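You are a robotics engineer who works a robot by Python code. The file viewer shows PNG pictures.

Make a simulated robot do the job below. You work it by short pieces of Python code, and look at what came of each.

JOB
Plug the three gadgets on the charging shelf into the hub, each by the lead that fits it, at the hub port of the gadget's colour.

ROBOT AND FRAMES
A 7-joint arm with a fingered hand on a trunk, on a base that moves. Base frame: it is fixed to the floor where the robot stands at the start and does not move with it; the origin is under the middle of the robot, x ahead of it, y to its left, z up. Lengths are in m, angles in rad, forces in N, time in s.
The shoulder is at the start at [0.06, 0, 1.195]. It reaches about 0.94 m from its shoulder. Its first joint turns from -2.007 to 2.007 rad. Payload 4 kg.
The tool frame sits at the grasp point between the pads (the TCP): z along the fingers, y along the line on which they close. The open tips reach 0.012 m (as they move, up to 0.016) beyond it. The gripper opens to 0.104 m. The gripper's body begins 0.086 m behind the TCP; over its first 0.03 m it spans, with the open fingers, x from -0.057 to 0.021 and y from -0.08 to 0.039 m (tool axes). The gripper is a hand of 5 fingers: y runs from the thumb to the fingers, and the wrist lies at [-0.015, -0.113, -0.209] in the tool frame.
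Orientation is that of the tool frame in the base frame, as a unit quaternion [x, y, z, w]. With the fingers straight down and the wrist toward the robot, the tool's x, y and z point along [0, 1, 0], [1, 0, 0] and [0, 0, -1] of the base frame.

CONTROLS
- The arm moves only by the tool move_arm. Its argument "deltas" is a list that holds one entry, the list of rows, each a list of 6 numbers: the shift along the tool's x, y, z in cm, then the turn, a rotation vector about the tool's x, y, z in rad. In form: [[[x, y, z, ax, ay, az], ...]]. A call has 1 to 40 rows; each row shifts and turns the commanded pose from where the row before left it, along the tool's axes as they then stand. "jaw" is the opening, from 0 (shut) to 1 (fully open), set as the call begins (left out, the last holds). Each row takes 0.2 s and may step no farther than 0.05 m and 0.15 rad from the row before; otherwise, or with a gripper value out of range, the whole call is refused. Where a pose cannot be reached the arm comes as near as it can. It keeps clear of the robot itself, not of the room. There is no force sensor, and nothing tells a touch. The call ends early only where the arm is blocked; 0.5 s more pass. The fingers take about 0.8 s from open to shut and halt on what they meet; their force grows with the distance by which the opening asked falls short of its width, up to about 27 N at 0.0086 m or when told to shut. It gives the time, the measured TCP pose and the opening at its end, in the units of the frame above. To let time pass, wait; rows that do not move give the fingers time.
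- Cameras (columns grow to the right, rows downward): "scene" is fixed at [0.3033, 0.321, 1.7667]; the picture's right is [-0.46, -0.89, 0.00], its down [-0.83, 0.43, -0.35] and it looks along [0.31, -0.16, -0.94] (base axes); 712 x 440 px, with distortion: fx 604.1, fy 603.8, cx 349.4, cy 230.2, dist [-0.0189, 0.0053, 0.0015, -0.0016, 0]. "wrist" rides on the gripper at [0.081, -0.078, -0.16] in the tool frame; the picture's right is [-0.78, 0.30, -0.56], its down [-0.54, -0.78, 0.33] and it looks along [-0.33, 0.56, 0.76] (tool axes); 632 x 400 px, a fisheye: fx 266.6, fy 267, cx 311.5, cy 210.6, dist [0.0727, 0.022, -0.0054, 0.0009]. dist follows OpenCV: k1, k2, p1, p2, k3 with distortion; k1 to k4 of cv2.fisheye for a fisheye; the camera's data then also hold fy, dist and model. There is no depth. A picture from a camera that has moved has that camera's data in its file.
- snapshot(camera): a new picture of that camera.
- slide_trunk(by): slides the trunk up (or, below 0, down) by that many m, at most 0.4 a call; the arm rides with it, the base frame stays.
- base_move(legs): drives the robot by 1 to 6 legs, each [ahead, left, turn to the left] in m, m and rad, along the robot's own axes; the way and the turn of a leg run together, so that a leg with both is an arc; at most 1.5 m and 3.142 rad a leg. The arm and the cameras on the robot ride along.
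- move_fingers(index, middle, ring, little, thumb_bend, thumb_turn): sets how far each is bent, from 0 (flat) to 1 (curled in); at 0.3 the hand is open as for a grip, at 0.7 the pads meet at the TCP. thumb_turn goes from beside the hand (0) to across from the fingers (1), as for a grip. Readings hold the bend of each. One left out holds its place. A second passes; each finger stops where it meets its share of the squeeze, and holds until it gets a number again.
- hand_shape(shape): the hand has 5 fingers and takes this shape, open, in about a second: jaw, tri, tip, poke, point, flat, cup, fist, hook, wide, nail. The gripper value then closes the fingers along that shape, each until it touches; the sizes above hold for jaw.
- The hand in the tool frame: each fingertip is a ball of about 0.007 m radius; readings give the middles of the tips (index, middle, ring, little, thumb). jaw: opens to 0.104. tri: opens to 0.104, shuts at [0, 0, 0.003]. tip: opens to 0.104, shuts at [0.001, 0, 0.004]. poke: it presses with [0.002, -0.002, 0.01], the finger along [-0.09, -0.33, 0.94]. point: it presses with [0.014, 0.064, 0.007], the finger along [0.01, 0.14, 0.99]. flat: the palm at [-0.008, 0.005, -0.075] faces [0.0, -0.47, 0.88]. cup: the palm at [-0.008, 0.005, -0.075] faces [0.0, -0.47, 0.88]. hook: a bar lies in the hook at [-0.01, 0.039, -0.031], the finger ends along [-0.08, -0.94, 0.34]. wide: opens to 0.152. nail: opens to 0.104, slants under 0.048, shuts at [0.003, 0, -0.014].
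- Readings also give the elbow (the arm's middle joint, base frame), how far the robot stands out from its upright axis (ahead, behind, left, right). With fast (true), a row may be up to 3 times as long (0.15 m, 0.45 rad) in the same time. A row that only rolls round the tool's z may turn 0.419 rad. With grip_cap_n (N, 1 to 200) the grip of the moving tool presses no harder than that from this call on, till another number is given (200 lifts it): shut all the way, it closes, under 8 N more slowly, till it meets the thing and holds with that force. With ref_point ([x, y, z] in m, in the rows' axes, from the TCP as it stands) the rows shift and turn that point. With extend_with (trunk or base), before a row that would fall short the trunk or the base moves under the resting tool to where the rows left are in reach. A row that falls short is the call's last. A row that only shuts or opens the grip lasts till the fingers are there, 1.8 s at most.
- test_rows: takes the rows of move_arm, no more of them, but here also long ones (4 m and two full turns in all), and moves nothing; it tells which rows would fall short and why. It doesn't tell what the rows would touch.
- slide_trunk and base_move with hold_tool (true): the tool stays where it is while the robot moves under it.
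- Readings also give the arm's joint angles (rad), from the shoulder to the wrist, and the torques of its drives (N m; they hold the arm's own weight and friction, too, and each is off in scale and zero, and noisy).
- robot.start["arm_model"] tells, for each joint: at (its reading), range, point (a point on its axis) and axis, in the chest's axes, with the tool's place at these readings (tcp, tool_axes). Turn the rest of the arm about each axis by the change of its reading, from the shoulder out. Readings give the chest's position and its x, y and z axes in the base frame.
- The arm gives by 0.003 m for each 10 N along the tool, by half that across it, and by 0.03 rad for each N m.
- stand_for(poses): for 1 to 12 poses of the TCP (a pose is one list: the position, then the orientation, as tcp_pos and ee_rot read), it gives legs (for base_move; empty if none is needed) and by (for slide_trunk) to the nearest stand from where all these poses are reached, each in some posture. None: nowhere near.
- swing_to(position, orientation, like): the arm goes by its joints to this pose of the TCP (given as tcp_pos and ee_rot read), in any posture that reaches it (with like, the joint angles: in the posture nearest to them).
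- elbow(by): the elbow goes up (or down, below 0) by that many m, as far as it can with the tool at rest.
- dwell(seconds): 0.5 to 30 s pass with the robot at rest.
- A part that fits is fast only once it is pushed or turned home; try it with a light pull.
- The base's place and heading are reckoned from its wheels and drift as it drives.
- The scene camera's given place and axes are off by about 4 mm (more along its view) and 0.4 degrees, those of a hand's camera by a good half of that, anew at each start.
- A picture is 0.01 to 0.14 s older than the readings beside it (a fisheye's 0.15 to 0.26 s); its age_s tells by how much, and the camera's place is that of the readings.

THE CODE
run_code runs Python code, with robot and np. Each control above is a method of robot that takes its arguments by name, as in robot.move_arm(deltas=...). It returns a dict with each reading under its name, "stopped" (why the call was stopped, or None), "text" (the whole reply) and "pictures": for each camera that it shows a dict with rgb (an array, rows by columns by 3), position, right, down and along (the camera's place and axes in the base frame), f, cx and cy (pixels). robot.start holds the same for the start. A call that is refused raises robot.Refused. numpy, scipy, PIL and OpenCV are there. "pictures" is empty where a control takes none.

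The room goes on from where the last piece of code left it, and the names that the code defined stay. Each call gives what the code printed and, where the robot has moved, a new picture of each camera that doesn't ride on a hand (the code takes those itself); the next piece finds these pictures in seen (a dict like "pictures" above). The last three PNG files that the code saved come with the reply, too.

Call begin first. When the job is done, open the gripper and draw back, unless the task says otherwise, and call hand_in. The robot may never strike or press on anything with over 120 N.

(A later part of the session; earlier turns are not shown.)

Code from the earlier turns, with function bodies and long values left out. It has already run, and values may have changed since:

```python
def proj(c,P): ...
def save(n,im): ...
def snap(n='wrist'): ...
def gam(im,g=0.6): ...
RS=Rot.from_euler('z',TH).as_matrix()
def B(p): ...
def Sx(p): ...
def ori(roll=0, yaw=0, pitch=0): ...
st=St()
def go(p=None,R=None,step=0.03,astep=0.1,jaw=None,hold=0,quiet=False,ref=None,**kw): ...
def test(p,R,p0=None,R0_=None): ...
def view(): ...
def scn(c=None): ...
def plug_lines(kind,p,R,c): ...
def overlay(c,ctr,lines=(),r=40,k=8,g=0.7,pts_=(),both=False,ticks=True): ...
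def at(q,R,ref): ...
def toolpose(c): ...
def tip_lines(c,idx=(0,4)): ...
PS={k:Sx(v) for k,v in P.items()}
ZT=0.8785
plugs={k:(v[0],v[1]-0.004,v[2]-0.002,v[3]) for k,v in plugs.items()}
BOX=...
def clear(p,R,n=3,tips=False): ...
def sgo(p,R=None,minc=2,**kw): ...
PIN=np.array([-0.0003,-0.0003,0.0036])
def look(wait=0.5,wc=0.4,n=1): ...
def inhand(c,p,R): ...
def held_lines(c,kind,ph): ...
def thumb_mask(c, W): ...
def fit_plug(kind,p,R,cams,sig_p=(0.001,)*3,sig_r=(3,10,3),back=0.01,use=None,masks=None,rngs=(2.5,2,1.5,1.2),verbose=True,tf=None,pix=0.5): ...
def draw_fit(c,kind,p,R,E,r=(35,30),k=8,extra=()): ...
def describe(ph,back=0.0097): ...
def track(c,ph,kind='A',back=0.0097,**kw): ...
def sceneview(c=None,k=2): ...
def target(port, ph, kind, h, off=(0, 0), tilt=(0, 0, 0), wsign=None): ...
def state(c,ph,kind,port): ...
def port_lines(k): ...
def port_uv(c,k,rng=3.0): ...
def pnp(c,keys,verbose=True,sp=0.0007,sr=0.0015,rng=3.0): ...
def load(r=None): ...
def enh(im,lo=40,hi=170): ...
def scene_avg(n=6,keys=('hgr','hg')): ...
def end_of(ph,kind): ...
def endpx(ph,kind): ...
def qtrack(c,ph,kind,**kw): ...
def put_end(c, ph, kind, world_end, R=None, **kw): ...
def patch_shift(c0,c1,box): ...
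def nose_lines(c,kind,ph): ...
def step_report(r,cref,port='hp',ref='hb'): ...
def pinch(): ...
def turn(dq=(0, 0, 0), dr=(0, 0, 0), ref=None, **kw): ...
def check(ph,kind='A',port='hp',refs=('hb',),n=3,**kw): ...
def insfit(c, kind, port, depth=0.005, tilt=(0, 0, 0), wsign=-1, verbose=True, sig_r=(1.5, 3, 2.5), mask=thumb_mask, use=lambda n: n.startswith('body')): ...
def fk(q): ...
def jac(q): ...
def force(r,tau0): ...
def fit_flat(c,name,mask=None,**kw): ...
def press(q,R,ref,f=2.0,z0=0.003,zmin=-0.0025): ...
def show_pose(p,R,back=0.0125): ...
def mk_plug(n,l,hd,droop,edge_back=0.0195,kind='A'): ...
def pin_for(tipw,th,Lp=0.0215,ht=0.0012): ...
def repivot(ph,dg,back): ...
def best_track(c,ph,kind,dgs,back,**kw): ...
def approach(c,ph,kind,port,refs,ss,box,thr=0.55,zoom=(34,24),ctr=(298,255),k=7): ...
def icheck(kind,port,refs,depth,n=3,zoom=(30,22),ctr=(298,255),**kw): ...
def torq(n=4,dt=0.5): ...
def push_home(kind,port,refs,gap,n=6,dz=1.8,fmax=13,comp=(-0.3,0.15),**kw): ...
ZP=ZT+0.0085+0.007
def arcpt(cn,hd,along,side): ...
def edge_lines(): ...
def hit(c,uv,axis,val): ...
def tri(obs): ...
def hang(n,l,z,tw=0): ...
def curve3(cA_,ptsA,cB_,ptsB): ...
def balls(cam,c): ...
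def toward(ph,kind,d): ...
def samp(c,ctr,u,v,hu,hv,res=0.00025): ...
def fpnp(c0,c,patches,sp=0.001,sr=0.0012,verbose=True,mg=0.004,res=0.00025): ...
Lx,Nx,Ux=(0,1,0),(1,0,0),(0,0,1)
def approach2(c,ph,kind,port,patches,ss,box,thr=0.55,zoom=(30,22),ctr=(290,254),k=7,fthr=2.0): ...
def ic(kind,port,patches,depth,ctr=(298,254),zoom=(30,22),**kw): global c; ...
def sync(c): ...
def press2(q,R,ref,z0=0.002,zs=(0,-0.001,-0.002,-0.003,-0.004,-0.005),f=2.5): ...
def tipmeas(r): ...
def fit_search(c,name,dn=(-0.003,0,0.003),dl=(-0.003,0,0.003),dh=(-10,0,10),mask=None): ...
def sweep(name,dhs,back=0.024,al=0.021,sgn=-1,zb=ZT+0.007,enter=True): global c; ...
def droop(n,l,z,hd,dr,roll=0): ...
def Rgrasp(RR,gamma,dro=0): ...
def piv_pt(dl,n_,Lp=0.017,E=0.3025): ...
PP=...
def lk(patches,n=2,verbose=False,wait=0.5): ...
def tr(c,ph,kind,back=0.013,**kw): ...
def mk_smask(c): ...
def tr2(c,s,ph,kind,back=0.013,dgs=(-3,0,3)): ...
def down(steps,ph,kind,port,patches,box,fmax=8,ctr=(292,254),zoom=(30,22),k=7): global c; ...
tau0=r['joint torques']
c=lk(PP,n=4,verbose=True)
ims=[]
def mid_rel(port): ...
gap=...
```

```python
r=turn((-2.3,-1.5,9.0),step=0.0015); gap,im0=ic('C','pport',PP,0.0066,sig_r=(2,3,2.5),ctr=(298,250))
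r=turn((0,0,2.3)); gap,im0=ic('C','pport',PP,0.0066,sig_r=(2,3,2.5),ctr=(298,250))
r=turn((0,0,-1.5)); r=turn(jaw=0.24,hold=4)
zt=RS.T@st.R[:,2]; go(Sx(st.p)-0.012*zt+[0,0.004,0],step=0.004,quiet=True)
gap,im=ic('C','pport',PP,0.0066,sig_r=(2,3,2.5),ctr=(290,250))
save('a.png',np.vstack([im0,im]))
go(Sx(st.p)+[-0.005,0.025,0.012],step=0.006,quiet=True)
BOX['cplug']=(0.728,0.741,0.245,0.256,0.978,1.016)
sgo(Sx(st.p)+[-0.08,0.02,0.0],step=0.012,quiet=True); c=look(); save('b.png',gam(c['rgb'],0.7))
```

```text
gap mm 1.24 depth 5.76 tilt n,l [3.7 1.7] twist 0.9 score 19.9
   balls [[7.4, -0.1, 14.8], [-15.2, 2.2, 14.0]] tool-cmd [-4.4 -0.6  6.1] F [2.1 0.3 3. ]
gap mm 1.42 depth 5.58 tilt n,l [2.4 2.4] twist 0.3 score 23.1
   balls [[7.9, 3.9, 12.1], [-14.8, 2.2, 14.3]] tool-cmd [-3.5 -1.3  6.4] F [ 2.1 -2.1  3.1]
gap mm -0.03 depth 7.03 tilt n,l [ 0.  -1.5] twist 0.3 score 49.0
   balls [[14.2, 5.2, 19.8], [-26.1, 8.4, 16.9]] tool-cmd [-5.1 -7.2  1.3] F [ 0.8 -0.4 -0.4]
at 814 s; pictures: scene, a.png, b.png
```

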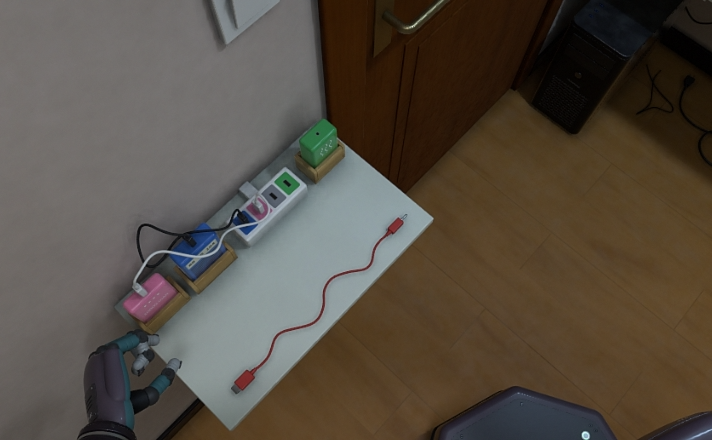

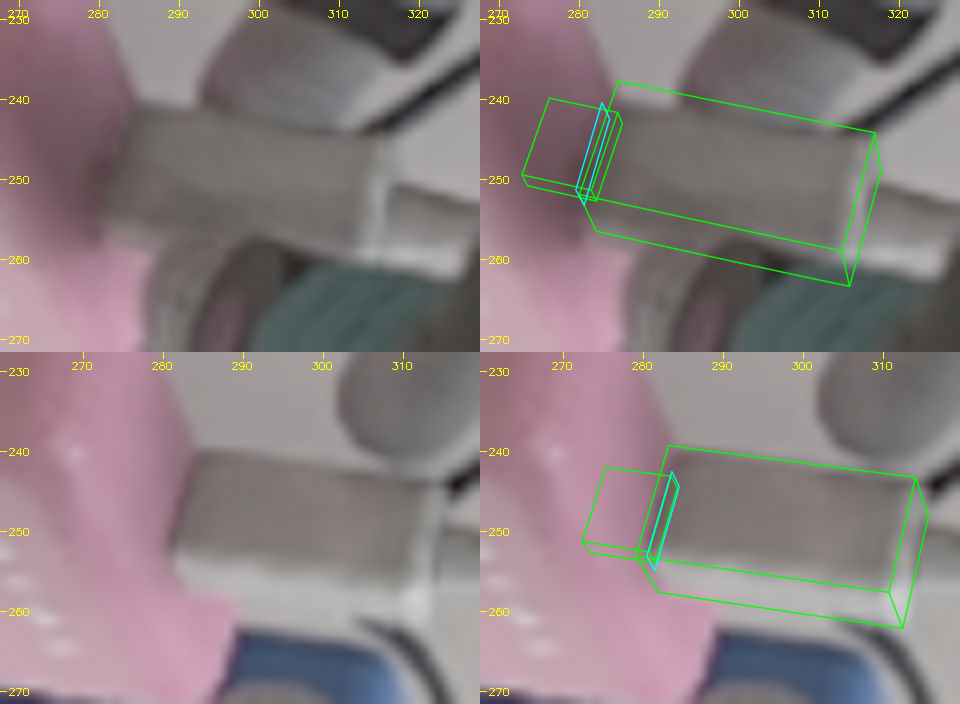

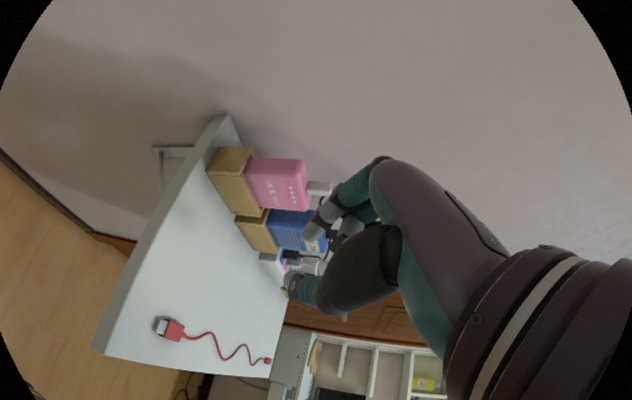

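```python
print(st.last['robot x, y, heading'] if 'robot x, y, heading' in st.last else st.last['text'])
c=look(n=2,wc=0.0); sync(c)
st.last=robot.hand_shape(shape='poke'); robot.dwell(seconds=1.0); st.last=robot.move_fingers(index=0.70)
R2=ori(pitch=25); it2=np.array([0.005,0.002,0.003])
sgo([0.60,0.27,0.97],R2,step=0.02,quiet=True)
sgo(at([0.57,0.215,0.915],R2,it2),R2,step=0.012)
st.last=robot.move_fingers(index=0.70); print(st.last['fingertips'][0])
c=look(n=2); plugs['rA']=('A',0.5695,0.2518,90); fit_flat(c,'rA'); save('a.png',fit_flat(c,'rA')); save('b.png',overlay(c,(260,250),edge_lines()+tip_lines(c),r=(110,80),k=4))
```

```text
[-0.0005, -0.0001, -0.002]
sync [ 1.6 26.7  9.5] [-0.56  0.46 -0.64]
tcp [0.5665 0.2095 0.9179] err mm [-0.4 -0.5  1. ] rot err [ 0.04  0.23 -0.02] open 0.03 q [-1.037, 0.955, -0.129, 1.911, 0.71, -0.798, -0.112] 
[0.0052, 0.0, 0.0024]
fit shift mm [ 0.15 -1.85  0.01] rot deg [-0.1  0.  -0. ] sd [0.11 0.15 0.1  0.29 0.29 0.71] n [132] cost 17.3
rA [ 0.5714  0.252  89.9602]
fit shift mm [-0.   -0.    0.01] rot deg [-0.1  0.  -0.1] sd [0.11 0.15 0.1  0.29 0.29 0.71] n [133] cost 17.2
rA [ 0.5714  0.2519 89.9046]
at 825 s; pictures: scene, a.png, b.png
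```

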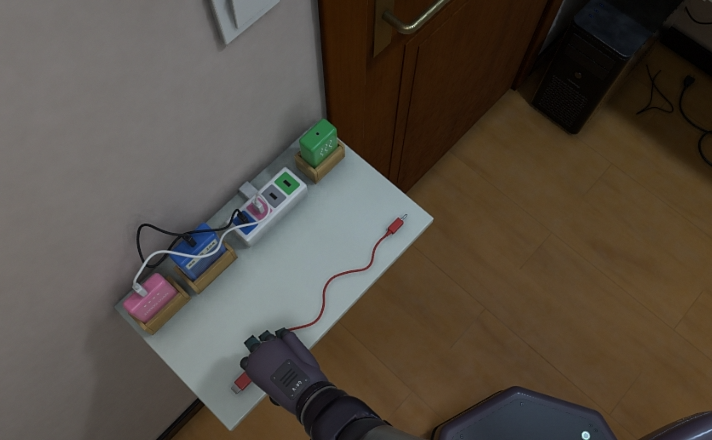

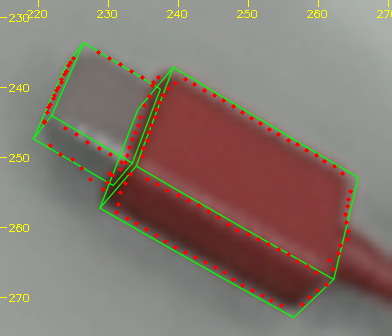

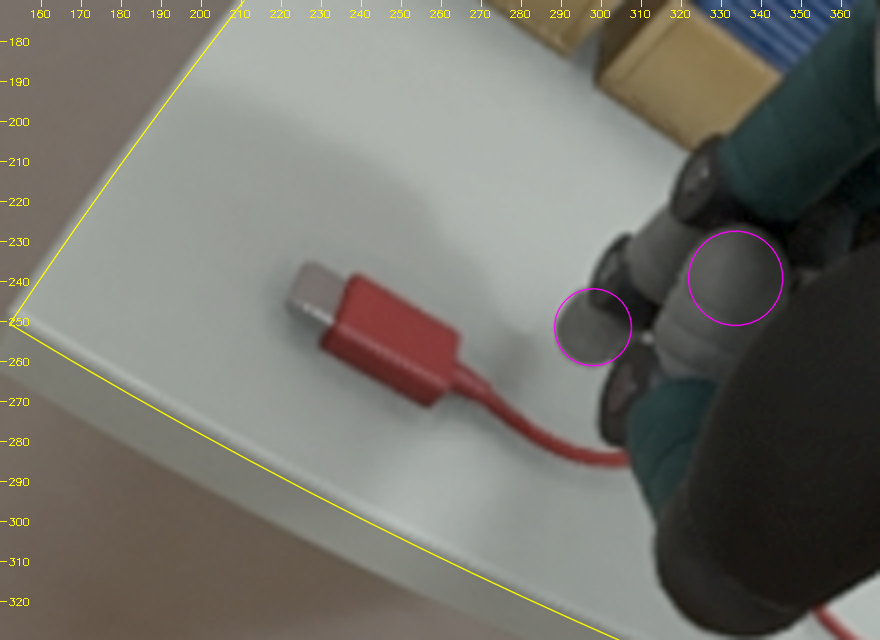

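```python
it2=np.array(st.last['fingertips'][0]); tp,tR=toolpose(c); print(Sx(st.p-tp))
q=np.array([0.571,0.252-0.0305+0.0005,ZP-0.002])
go(at(q+[0,0,0.008],R2,it2),R2,step=0.004,quiet=True)
z=press2(q,R2,it2,f=1.5,zs=(0,-0.001,-0.002,-0.003))
c=look(n=1); ims=[overlay(c,(280,245),tip_lines(c)+edge_lines(),r=(50,45),k=4)]
for (n_,l_) in [(0.571,0.24),(0.571,0.27)]:
    r=go(at([n_,l_,q[2]+z],R2,it2),R2,step=0.003,quiet=True); print(tipmeas(r))
    c=look(n=1); ims.append(overlay(c,(280,245),tip_lines(c)+edge_lines(),r=(50,45),k=4))
save('a.png',np.hstack(ims))
plugs['rA']=('A',0.571,0.299,90); fit_flat(c,'rA'); save('b.png',fit_flat(c,'rA'))
```

```text
[ 0.0006  0.0004 -0.0007]
0 [-1.3 -0.9  2.3] tip-q [-1.4 -0.2  0.9]
[0.57   0.2379 0.8929]
[0.572  0.2704 0.893 ]
fit shift mm [-0.02 -2.79  0.02] rot deg [-0.1  0.  -1.1] sd [0.15 0.17 0.1  0.29 0.29 0.81] n [127] cost 28.2
rA [ 0.574   0.299  88.8754]
fit shift mm [ 0.   -0.01  0.01] rot deg [-0.1  0.  -0.1] sd [0.14 0.17 0.1  0.29 0.29 0.81] n [128] cost 27.8
rA [ 0.574   0.299  88.8139]
at 834 s; pictures: scene, a.png, b.png
```

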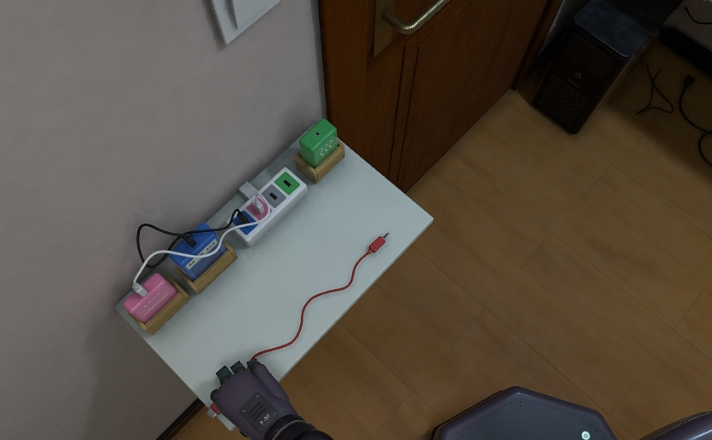

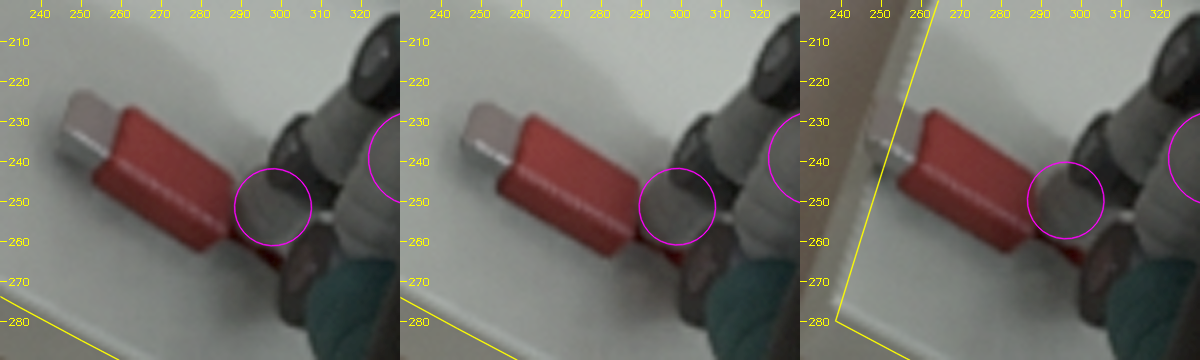

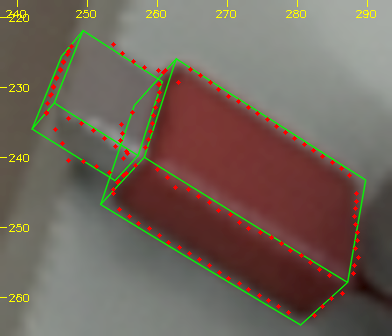

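```python
ims=[]
for (n_,l_,dz) in [(0.571,0.294,0),(0.571,0.2935,0.003),(0.571,0.293,0.009)]:
    r=go(at([n_,l_,q[2]+z+dz],R2,it2),R2,step=0.002,quiet=True); print(tipmeas(r))
    c=look(n=2); ims.append(overlay(c,(280,245),tip_lines(c)+edge_lines(),r=(50,45),k=4))
save('a.png',np.hstack(ims)); cA=c
plugs['rA']=('A',0.574,0.323,89); fit_flat(c,'rA'); save('b.png',fit_flat(c,'rA'))
```

```text
[0.5717 0.2935 0.8926]
[0.5722 0.2916 0.8948]
[0.5723 0.2926 0.9021]
fit shift mm [-0.75  1.76  0.  ] rot deg [-0.1  0.1  6.6] sd [0.15 0.16 0.1  0.29 0.29 0.73] n [131] cost 27.7
rA [ 0.5711  0.3222 95.5977]
fit shift mm [-0.01  0.    0.  ] rot deg [-0.1  0.1  0.2] sd [0.16 0.15 0.1  0.29 0.29 0.72] n [131] cost 25.7
rA [ 0.571   0.3222 95.8046]
at 841 s; pictures: scene, a.png, b.png
```

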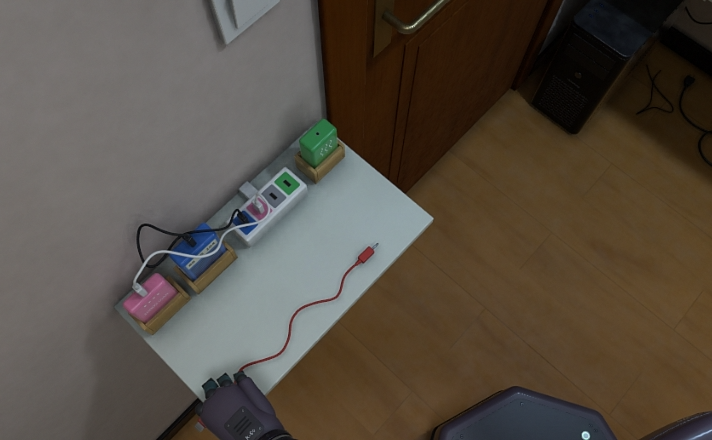

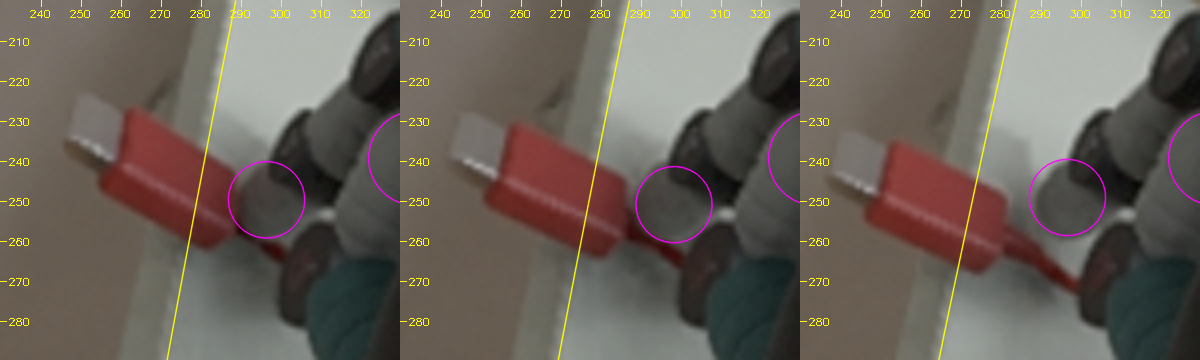

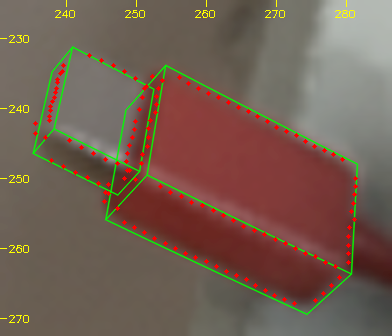

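```python
go(Sx(st.p)+[0,0,0.035],step=0.008,quiet=True)
st.last=robot.hand_shape(shape='tip')
Rg=ori(roll=28,pitch=3); zt=RS.T@Rg[:,2]; pgr=np.array([0.572,0.3105,ZT+0.004]); print(clear(at(pgr,Rg,PIN),Rg,n=3)); print(test(at(pgr,Rg,PIN),Rg))
sgo(at(pgr-0.045*zt,Rg,PIN),Rg,step=0.012,ref=PIN,jaw=0.29,quiet=True)
sgo(at(pgr-0.018*zt,Rg,PIN),Rg,step=0.006)
c=look(n=3); cB=c; tp,tR=toolpose(c); dp=Sx(st.p-tp); print(dp)
best=None
for dr in (0,5,10):
    (pp,RR),E=fit_plug('A',*droop(0.572,0.322,ZT+0.004-0.02*np.radians(dr),90,dr),[cA,cB],sig_p=(0.003,0.003,0.002),sig_r=(2,6,6),rngs=(3,2.5,2,1.5),masks=[None,thumb_mask],verbose=False)
    sc_=sum(e[4]*np.exp(-((proj(cc,pp+RR@e[1])-e[2])@e[3])**2/0.5) for cc,EE in zip((cA,cB),E) for e in EE); print(round(sc_,1),end=' '); show_pose(pp,RR)
    if best is None or sc_>best[0]: best=(sc_,pp,RR,E)
sc_,pp,RR,E=best
save('a.png',np.hstack([draw_fit(cc,'A',pp,RR,EE,extra=edge_lines()) for cc,EE in zip((cA,cB),E)]))
```

```text
[(9.1, 'idip', 'shelf'), (9.8, 'tip_', 'shelf'), (14.2, 'rpip', 'shelf')]
every row is in reach
fingertips at the last pose, as now bent (base frame): [[0.49, 0.498, 0.887], [0.444, 0.449, 0.924], [0.446, 0.431, 0.923], [0.449, 0.418, 0.923], [0.383, 0.46, 0.882]]
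tcp [0.5701 0.3002 0.9022] err mm [-1.2 -0.4  0.5] rot err [ 0.    0.12 -0.02] open 0.0303 q [-0.571, 1.009, 0.323, 1.723, 0.244, -0.408, 0.183] 
[ 0.0005  0.0005 -0.0003]
145.1 front [0.5703 0.323  0.8835] mid [0.571  0.3105 0.8841] heading 93.3 droop 2.8 roll -1.4
142.4 front [0.5704 0.323  0.8834] mid [0.571  0.3106 0.8841] heading 92.8 droop 3.4 roll -1.3
142.7 front [0.5704 0.323  0.8833] mid [0.571  0.3106 0.8841] heading 92.6 droop 3.6 roll -1.3
at 849 s; pictures: scene, a.png
```

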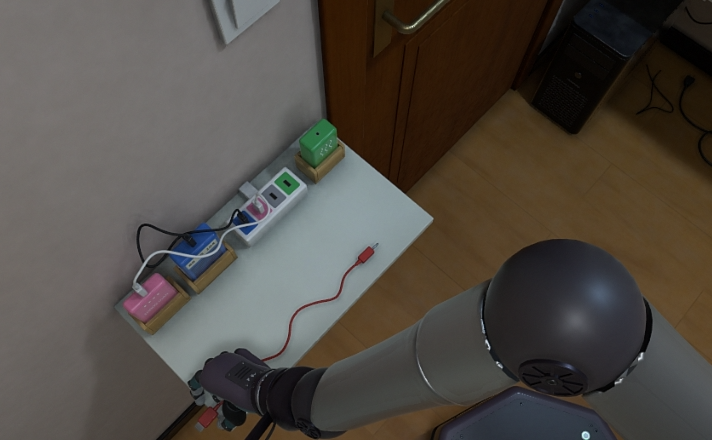

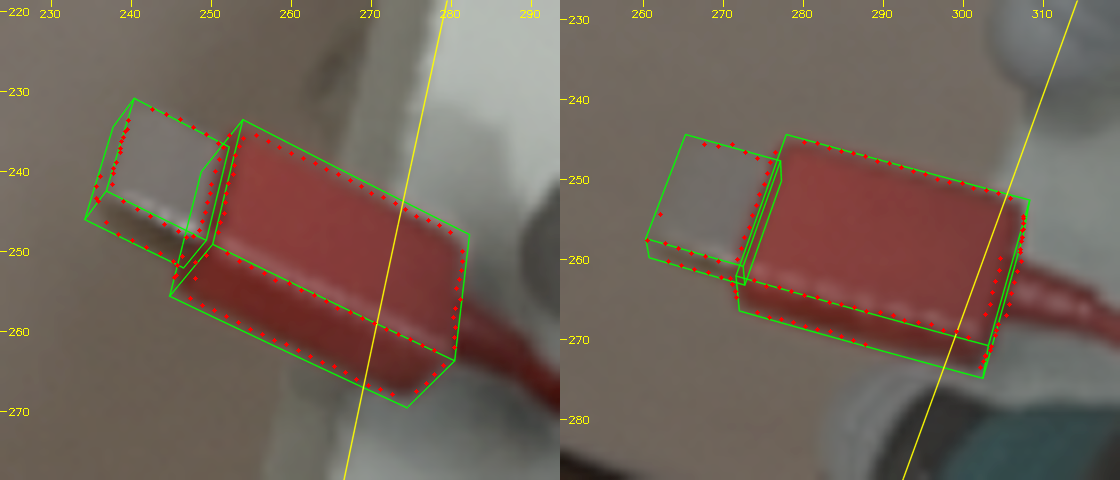

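```python
Rg=ori(roll=28,pitch=3,yaw=2); zt=RS.T@Rg[:,2]; pgr=np.array([0.571,0.3108,0.8837])
r=go(at(pgr+dp-0.007*zt,Rg,PIN),Rg,step=0.003,ref=PIN,quiet=True); tau0=r['joint torques']
r=go(at(pgr+dp,Rg,PIN),Rg,step=0.002,quiet=True); print(force(r,tau0)[0])
c=look(n=3); tp,tR=toolpose(c); print([Sx(tp+tR@t) for t in c['tips'][[0,4]]],pgr)
(pp3,RR3),E=fit_plug('A',pp,RR,[c],sig_p=(0.001,0.001,0.0006),sig_r=(2,2,2),rngs=(3,2.5,2,1.5),masks=[thumb_mask]); show_pose(pp3,RR3,0.0125); ph=inhand(c,pp3,RR3); describe(ph,0.0125)
save('a.png',overlay(c,(295,258),plug_lines('A',pp3,RR3,c)+edge_lines()+tip_lines(c),r=(42,42),k=7,both=True))
```

```text
[ 0.5  1.3 -0.2]
[array([0.5939, 0.312 , 0.8854]), array([0.5494, 0.3101, 0.8838])] [0.571  0.3108 0.8837]
fit shift mm [ 0.8  -0.45  0.66] rot deg [-0.3  1.2 -0.6] sd [0.15 0.27 0.54 1.35 1.59 0.83] n [98] cost 13.3
front [0.5708 0.3238 0.8839] mid [0.5714 0.3114 0.8847] heading 92.7 droop 4.0 roll -1.7
gamma 58.1  lean y -1.0  width axis [-0.0043 -0.9997 -0.025 ] pinch [ 0.4 -0.7  3.1]
at 852 s; pictures: scene, a.png
```

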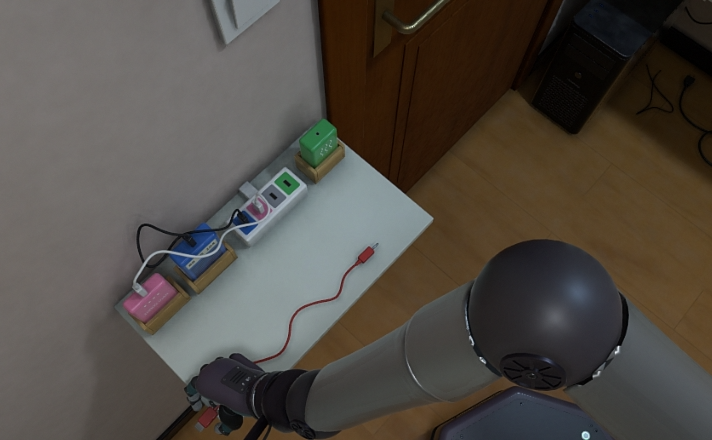

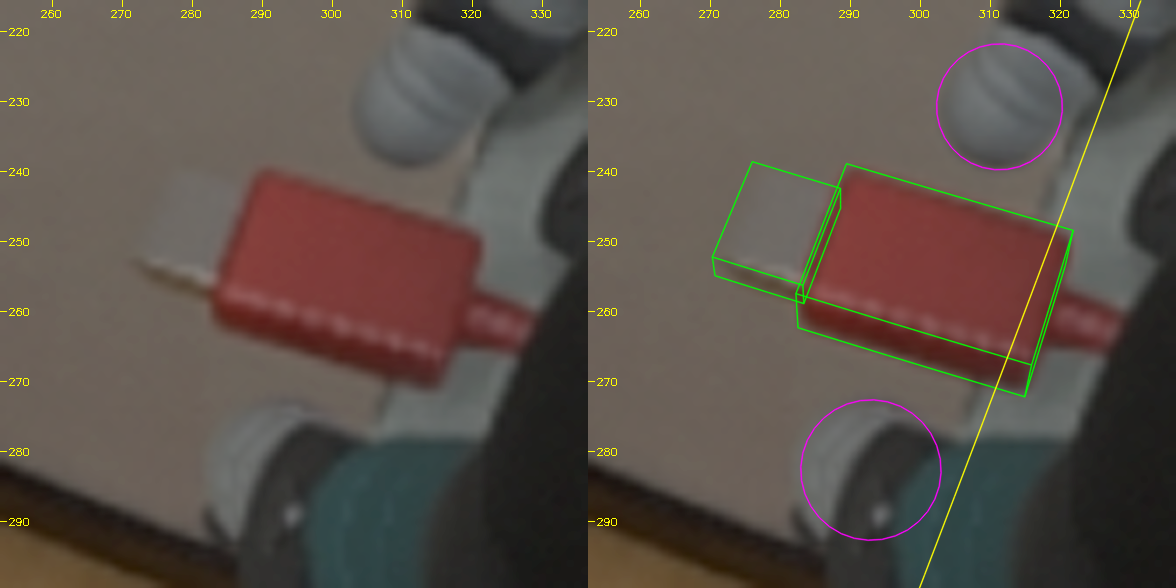

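```python
r=turn((0,0,-0.9))
r=turn(jaw=0,grip_cap_n=4,hold=8); print(r['opening'],r['fingertips'][0],r['fingertips'][4],force(r,tau0)[0])
c=look(n=2); ph,im1=track(c,ph,'A',back=0.0125,sig_p=(0.001,0.001,0.0007))
Rp=ori(roll=3,pitch=3); pn=pinch()
r=turn((0,8,0.5),step=0.002)
c=look(n=2); ph,im2=track(c,ph,'A',back=0.0125,sig_p=(0.001,0.001,0.0007)); tp,tR=toolpose(c); show_pose(tp+tR@ph[0],tR@ph[1],0.0125)
save('a.png',np.hstack([im1,im2]))
```

```text
0.0102 [0.0004, 0.0139, 0.0041] [0.0005, -0.0136, 0.0027] [ 1.1  1.4 -1.2]
fit shift mm [ 0.06 -0.71  0.67] rot deg [-0.6  4.7 -1.3] sd [0.15 0.32 0.61 1.86 2.72 1.25] n [73] cost 8.4
gamma 53.3  lean y 0.3  width axis [ 0.0085 -1.     -0.003 ] pinch [ 0.9 -0.   2.6]
fit shift mm [-0.18  0.17  0.26] rot deg [-0.3 -0.2  0.3] sd [0.18 0.31 0.6  1.85 2.56 1.16] n [76] cost 6.2
gamma 53.5  lean y -0.1  width axis [ 0.001 -1.    -0.003] pinch [ 0.9 -0.2  2.3]
front [0.5711 0.3313 0.8831] mid [0.5715 0.319  0.8849] heading 91.6 droop 8.6 roll -2.6
at 858 s; pictures: scene, a.png
```

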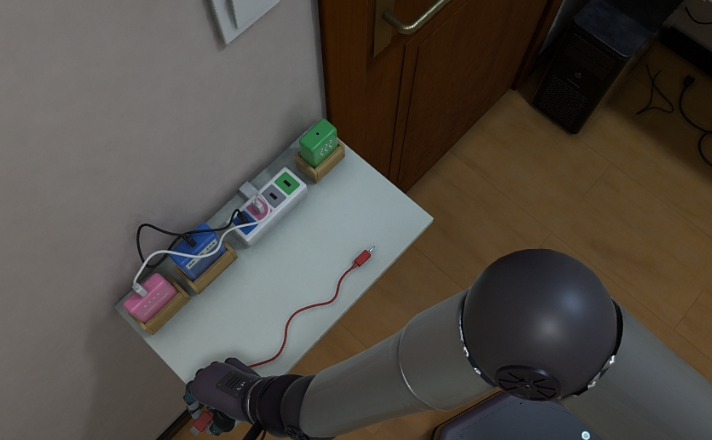

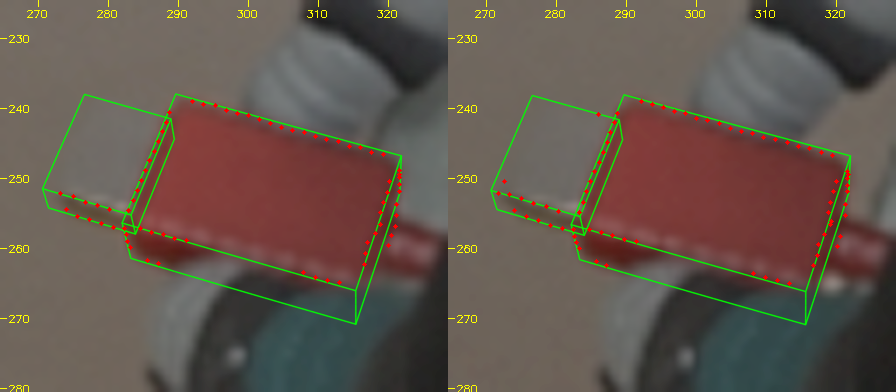

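```python
Rp=ori(roll=8,pitch=3,yaw=1); pn=pinch(); dp=Sx(st.p-tp)+[0,0,0.001]; print(dp,clear(at(piv_pt(56,0.571),Rp,pn),Rp,n=3))
go(at(piv_pt(25,0.571)+dp+[0,0,0.001],Rp,pn),Rp,ref=pn,step=0.002,astep=0.04,quiet=True); tau0=st.last['joint torques']
ims=[]
for dl in (34,43,51,57):
    r=go(at(piv_pt(dl,0.571,Lp=0.0168)+dp,Rp,pn),Rp,step=0.001,quiet=True); c=look(n=2)
    ph,im=best_track(c,ph,'A',(0,-6,-12),0.0125); tp,tR=toolpose(c); show_pose(tp+tR@ph[0],tR@ph[1],0.0125); print(force(r,tau0)[0],r['opening'],r['fingertips'][0],r['fingertips'][4]); ims.append(im)
    if np.degrees(np.arctan2(ph[1][0,0],ph[1][2,0]))<29: break
save('a.png',np.hstack(ims[-3:]))
```

```text
[0.0001 0.0007 0.0007] [(0.9, 'tip_', 'shelf'), (5.3, 'idip', 'shelf'), (7.2, 'mpip', 'shelf')]
gamma 44.0  lean y 0.9  width axis [ 0.0117 -0.9999  0.0106] pinch [ 1.  -0.4  2.4]
front [0.5711 0.3283 0.8662] mid [0.5707 0.3185 0.8739] heading 87.6 droop 37.9 roll -3.4
[-0.3  0.1  0.6] 0.012 [0.0004, 0.0139, 0.0041] [0.0006, -0.0138, 0.0028]
gamma 37.6  lean y -0.1  width axis [ 0.001 -1.    -0.004] pinch [ 1.1 -0.4  2.4]
front [0.5706 0.3266 0.8627] mid [0.5703 0.3177 0.8714] heading 88.4 droop 44.3 roll -2.6
[-0.4  1.   0.9] 0.012 [0.0004, 0.0139, 0.0041] [0.0006, -0.0138, 0.0028]
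gamma 29.4  lean y -2.0  width axis [ 0.0097 -0.9989 -0.0454] pinch [ 1.2 -0.2  2.3]
front [0.5711 0.3241 0.8598] mid [0.5712 0.3165 0.8697] heading 90.5 droop 52.7 roll -0.2
[0.1 1.2 0.4] 0.012 [0.0004, 0.0139, 0.0041] [0.0006, -0.0138, 0.0028]
gamma 23.1  lean y -2.7  width axis [ 0.0271 -0.9976 -0.063 ] pinch [ 1.3 -0.3  2.5]
front [0.5706 0.3203 0.8572] mid [0.5708 0.3139 0.8679] heading 91.6 droop 59.0 roll 1.0
[0.2 1.6 0. ] 0.012 [0.0004, 0.0139, 0.0041] [0.0006, -0.0138, 0.0028]
at 866 s; pictures: scene, a.png
```

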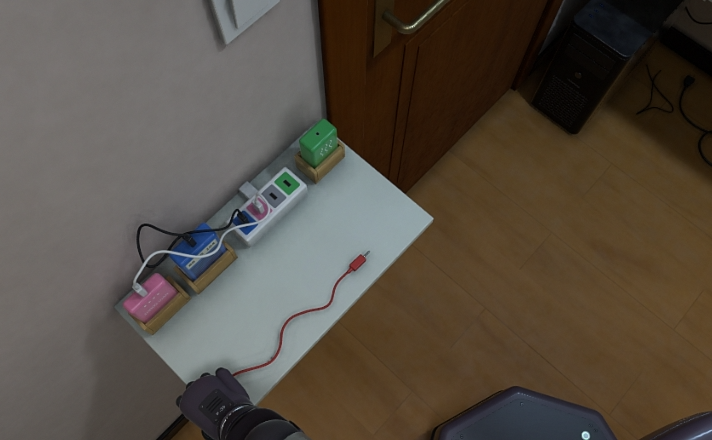

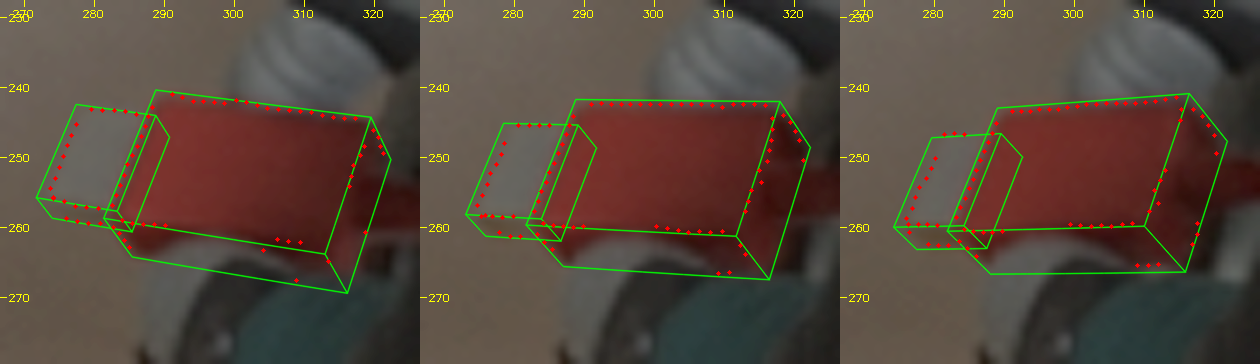

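```python
r=turn((0,1.5,5),step=0.002); r=turn(jaw=0,grip_cap_n=10,hold=3)
r=turn((2,0,35),step=0.005)
c=look(n=2); ph,im=best_track(c,ph,'A',(0,5,10,15),0.0125); print(r['opening'],r['fingertips'][0],r['fingertips'][4])
pT,RT=target('hg',ph,'A',0.012); print(pT,clear(pT,RT,n=4)); pT0,_=target('hg',ph,'A',-0.01); print(clear(pT0,RT,n=6,tips=True)); print(test(pT,RT))
save('a.png',im)
```

```text
gamma 34.5  lean y -2.2  width axis [ 0.003  -0.9989 -0.0476] pinch [ 1.2 -0.4  2.2]
0.0105 [0.0, 0.0142, 0.0056] [0.0006, -0.0138, 0.0028]
[ 0.7346 -0.0118  0.9487] [(14.8, 'ipip', 'wall'), (19.7, 'mpip', 'wall'), (19.9, 'iprox', 'wall'), (21.1, 'mmcp', 'wall')]
[(3.9, 'it', 'hub'), (4.3, 'tt', 'hub'), (13.3, 'idip', 'hub'), (14.8, 'ipip', 'wall'), (19.0, 'tip_', 'hub'), (19.7, 'mpip', 'wall')]
every row is in reach
fingertips at the last pose, as now bent (base frame): [[0.713, 0.232, 0.947], [0.685, 0.251, 1.0], [0.685, 0.241, 1.016], [0.688, 0.234, 1.027], [0.686, 0.223, 0.947]]
at 871 s; pictures: scene, a.png
```

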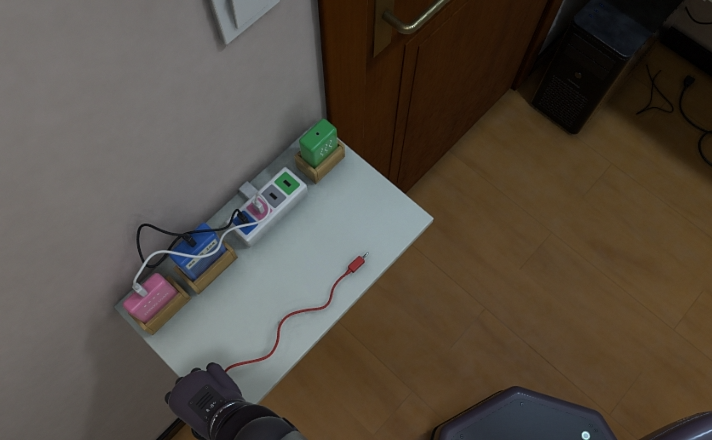

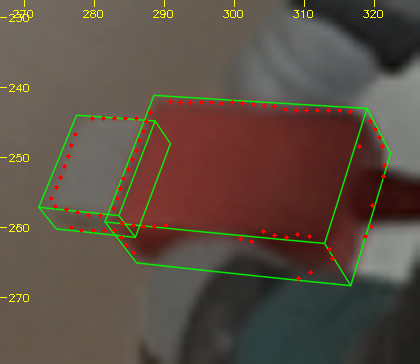

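```python
ims=[]
for p in ([0.61,0.255,0.99],[0.635,0.18,1.06],[0.655,0.08,1.08],[0.675,-0.01,1.06],[0.69,-0.015,1.005]):
    sgo(p,RT,step=0.012,quiet=True)
    if p[1]<0.1: ims.append(sceneview(k=1))
c=look(n=3); c=pnp(c,['hg','hgr'],sp=0.0015); ph=tr(c,ph,'A',0.0125); state(c,ph,'A','hg')
save('a.png',np.hstack(ims)); save('b.png',overlay(c,(260,250),port_lines('hg')+port_lines('hgr'),r=(130,100),k=4,g=0.6))
```

```text
pnp shift mm [ 0.08 -0.17  0.28] rot [ 0. -0. -0.] res {'hg': [-0.0, 0.1], 'hgr': [0.0, -0.0]}
gamma 37.0  lean y -1.5  width axis [ 0.0024 -0.9994 -0.0356] pinch [ 1.3 -0.4  2.2]
end rel port mm [-43.54  -3.06  69.22] axis tilt n,l deg [0.3 2.4] twist 0.6
at 883 s; pictures: scene, a.png, b.png
```

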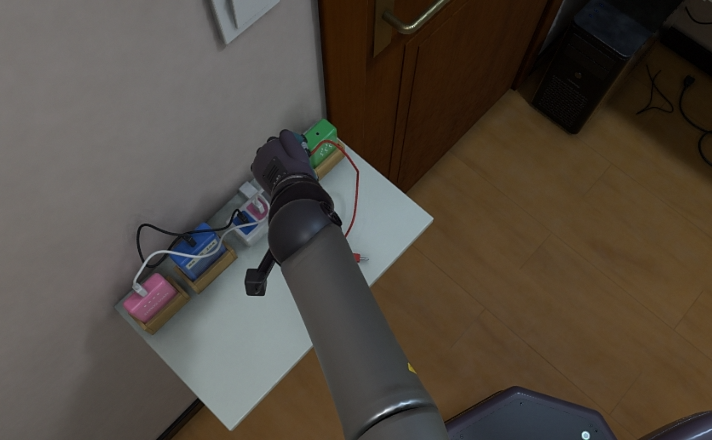

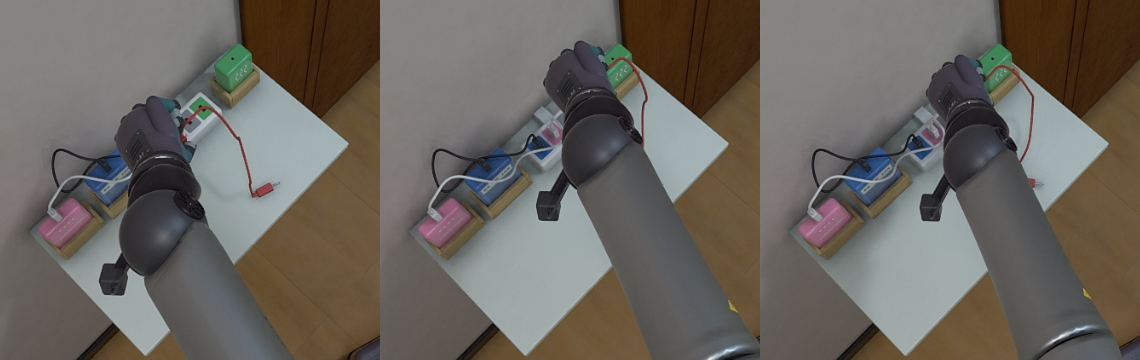

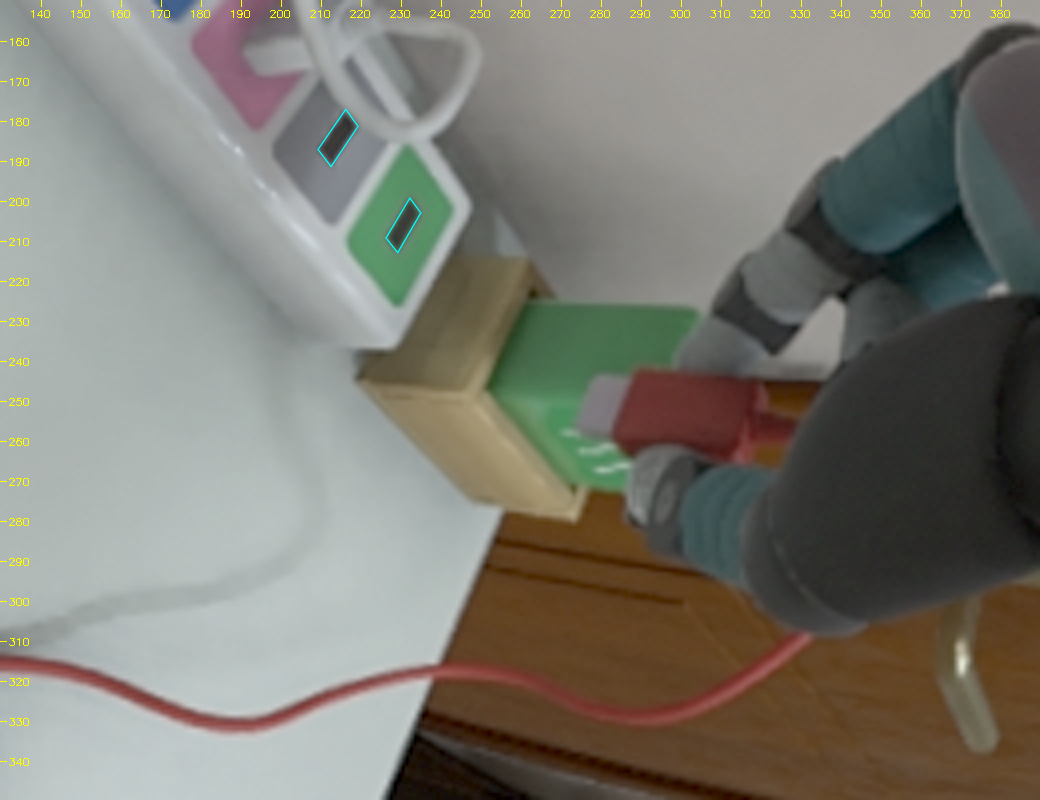

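```python
pT,RT=target('hg',ph,'A',0.012)
sgo(pT+[-0.005,-0.003,0.025],RT,step=0.008,quiet=True)
put_end(c,ph,'A',PS['hg']+[0,0,0.016],R=RT,step=0.005,quiet=True)
r=turn((0,0,-4),step=0.002); tau0=r['joint torques']
c=look(n=5,wc=0.3); c=pnp(c,['hg','hgr'],sp=0.0015); ph=tr(c,ph,'A',0.0125); state(c,ph,'A','hg'); c0=c
print(r['opening'],r['fingertips'][0],r['fingertips'][4])
s=scn(); s['rgb']=np.mean([snap('scene')['rgb'] for _ in range(5)],0).round().astype(np.uint8)
tp,tR=toolpose(c); L=plug_lines('A',tp+tR@ph[0],tR@ph[1],s)
save('a.png',overlay(s,B(PS['hg']+[0,0,0.02]),L+balls(s,c)+port_lines('hg'),r=(22,22),k=14,g=0.7,both=True))
save('b.png',overlay(c,(285,250),port_lines('hg')+held_lines(c,'A',ph),r=(40,26),k=8,g=0.6,both=True))
save('c.png',overlay(c,(260,235),port_lines('hg')+port_lines('hgr'),r=(100,70),k=5,g=0.6))
```

```text
pnp shift mm [-0.39 -0.44 -0.55] rot [-0.    0.    0.01] res {'hg': [0.0, -0.1], 'hgr': [-0.0, 0.1]}
gamma 37.7  lean y -1.6  width axis [-0.0124 -0.9996 -0.0265] pinch [ 1.2 -0.6  2.2]
end rel port mm [-0.23 -0.22 11.43] axis tilt n,l deg [-0.2  0.6] twist 1.1
0.0098 [0.0, 0.0142, 0.0056] [0.0002, -0.0138, 0.0033]
at 887 s; pictures: scene, a.png, b.png, c.png
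```

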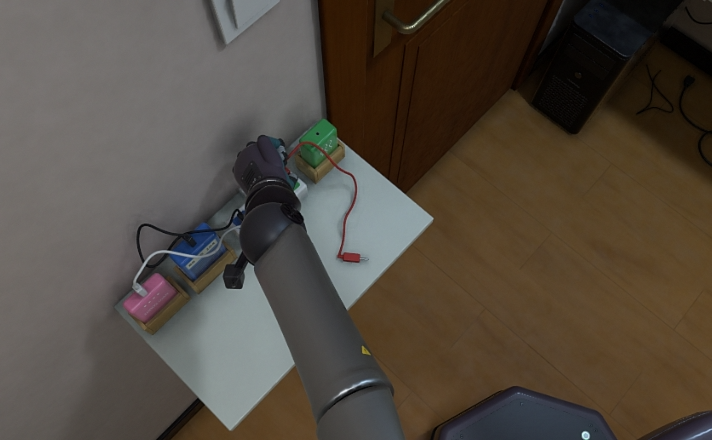

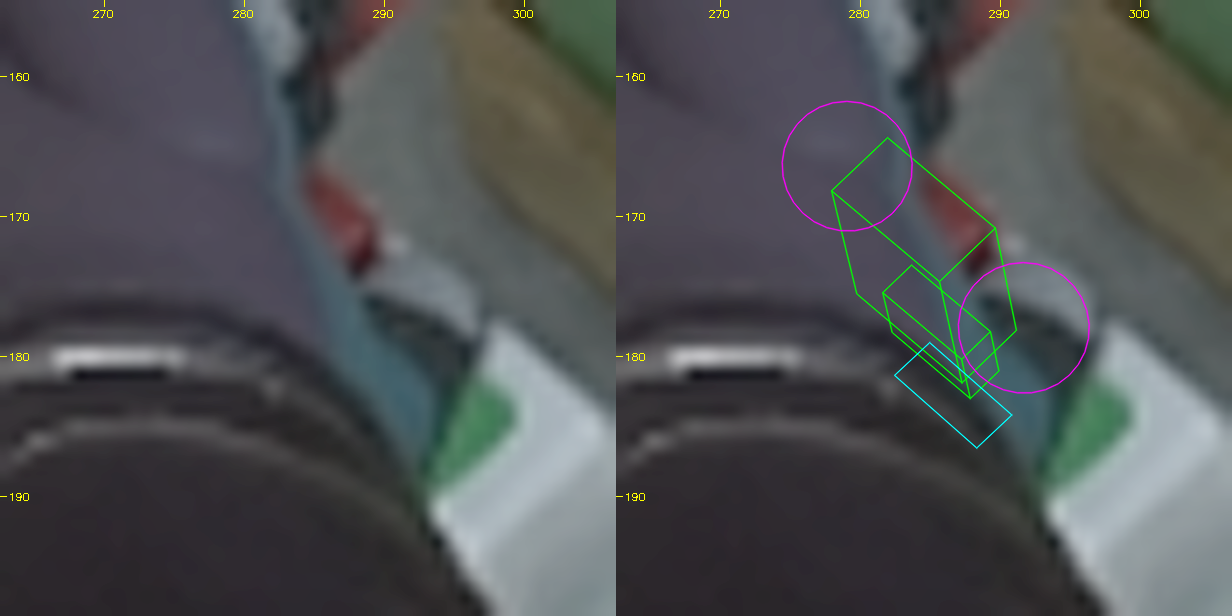

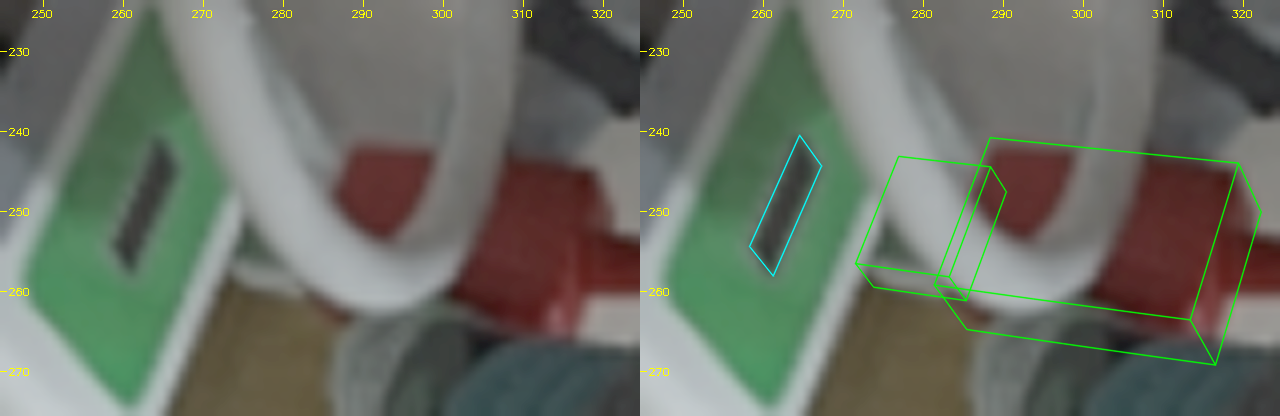

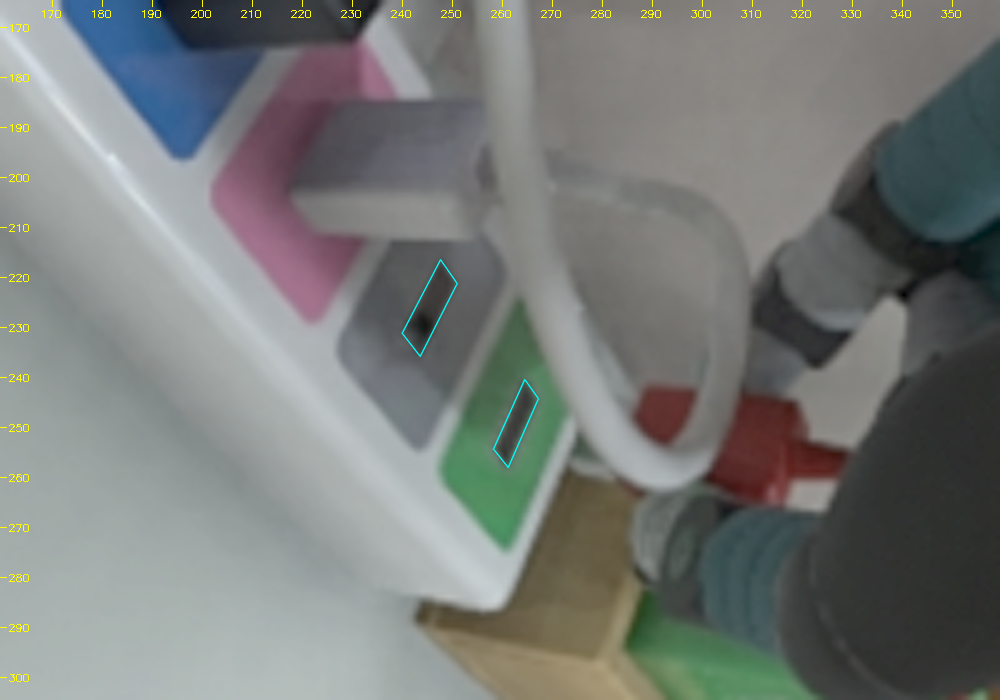

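```python
zh=PS['hg'][2]
PG=[((0.7195,0.003,zh),Nx,Lx,0.007,0.009),((0.7195,-0.023,zh),Nx,Lx,0.007,0.007),((0.7195,0.033,zh),Nx,Lx,0.006,0.008)]
r=turn((0.2,0.2,-8),step=0.002); tau0=r['joint torques']
c=lk(PG,n=4,verbose=True); print('port px resid',port_uv(c,'hg',1.5)[0]-proj(c,B(PS['hg']))); e=state(c,ph,'A','hg')
save('b.png',overlay(c,(287,252),port_lines('hg')+held_lines(c,'A',ph),r=(36,22),k=9,g=0.6,both=True))
```

```text
fpnp shift [-0.04  0.04  0.04] res [([0.0, 0.0], 0.97), ([-0.0, 0.0], 0.99), ([0.0, -0.0], 0.96)]
port px resid [-0.2  0.5]
end rel port mm [-0.03 -0.09  2.55] axis tilt n,l deg [-0.2  0.7] twist 1.1
at 889 s; pictures: scene, b.png
```

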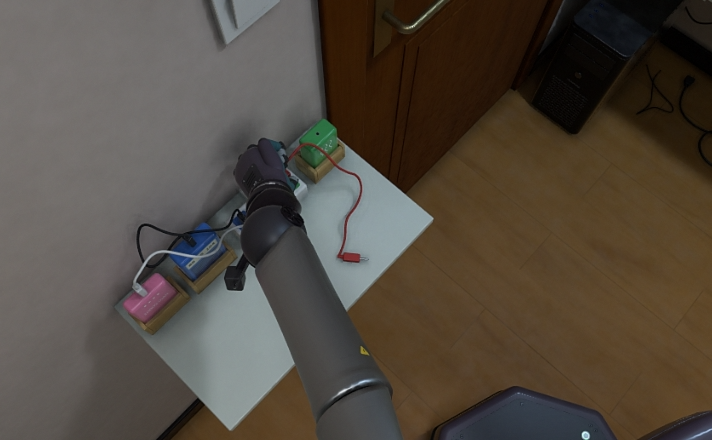

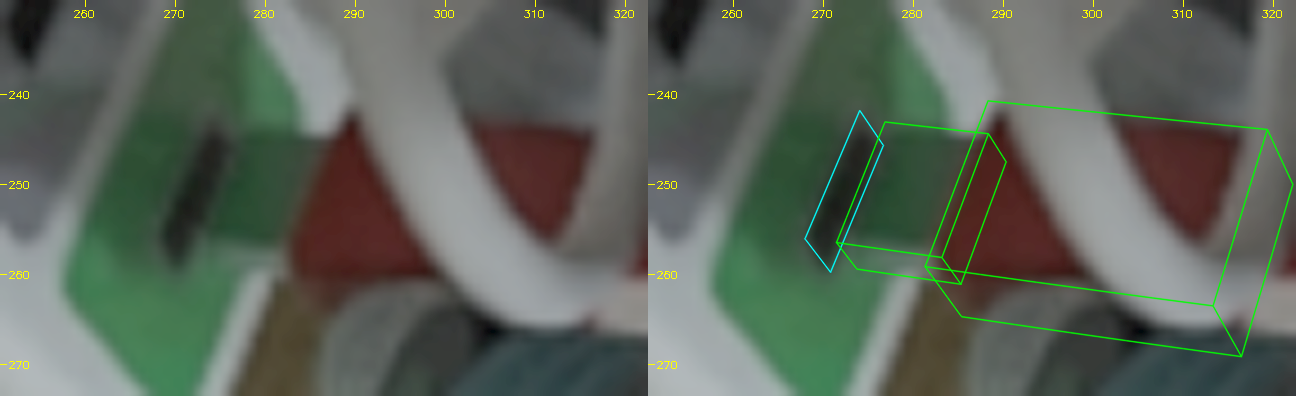

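```python
cref=c
down([(0,0,-1.7),(0,0,-1.4),(0,0,-1.4),(0,0,-1.3)],ph,'A','hg',PG,(279,289,247,261),fmax=2.5,ctr=(285,252),zoom=(22,18),k=10)
```

```text
end rel port mm [-0.9   0.04  1.5 ] axis tilt n,l deg [-0.2  0.7] twist 1.0
   shift (array([0.375, 0.625]), 0.99) F [ 0.5  0.  -0.4] balls [[14.1, -2.9, 22.4], [-13.9, -2.1, 23.4]]
end rel port mm [-0.25 -0.35  0.22] axis tilt n,l deg [-0.2  0.6] twist 1.1
   shift (array([1.   , 1.375]), 0.95) F [ 0.9 -0.1 -0.5] balls [[14.8, -3.3, 21.1], [-13.3, -2.4, 22.1]]
end rel port mm [-0.23 -0.15 -1.22] axis tilt n,l deg [-0.2  0.6] twist 1.1
   shift (array([2.375, 2.5  ]), 0.95) F [0.7 0.  0. ] balls [[14.8, -3.1, 19.7], [-13.3, -2.2, 20.7]]
end rel port mm [ 0.03 -0.03 -1.8 ] axis tilt n,l deg [-0.2  0.6] twist 1.1
   shift (array([3.25, 2.75]), 0.93) F [ 1.4 -0.1  0.6] balls [[15.1, -3.0, 19.1], [-12.8, -2.4, 20.9]]
at 894 s; pictures: scene, a.png
```

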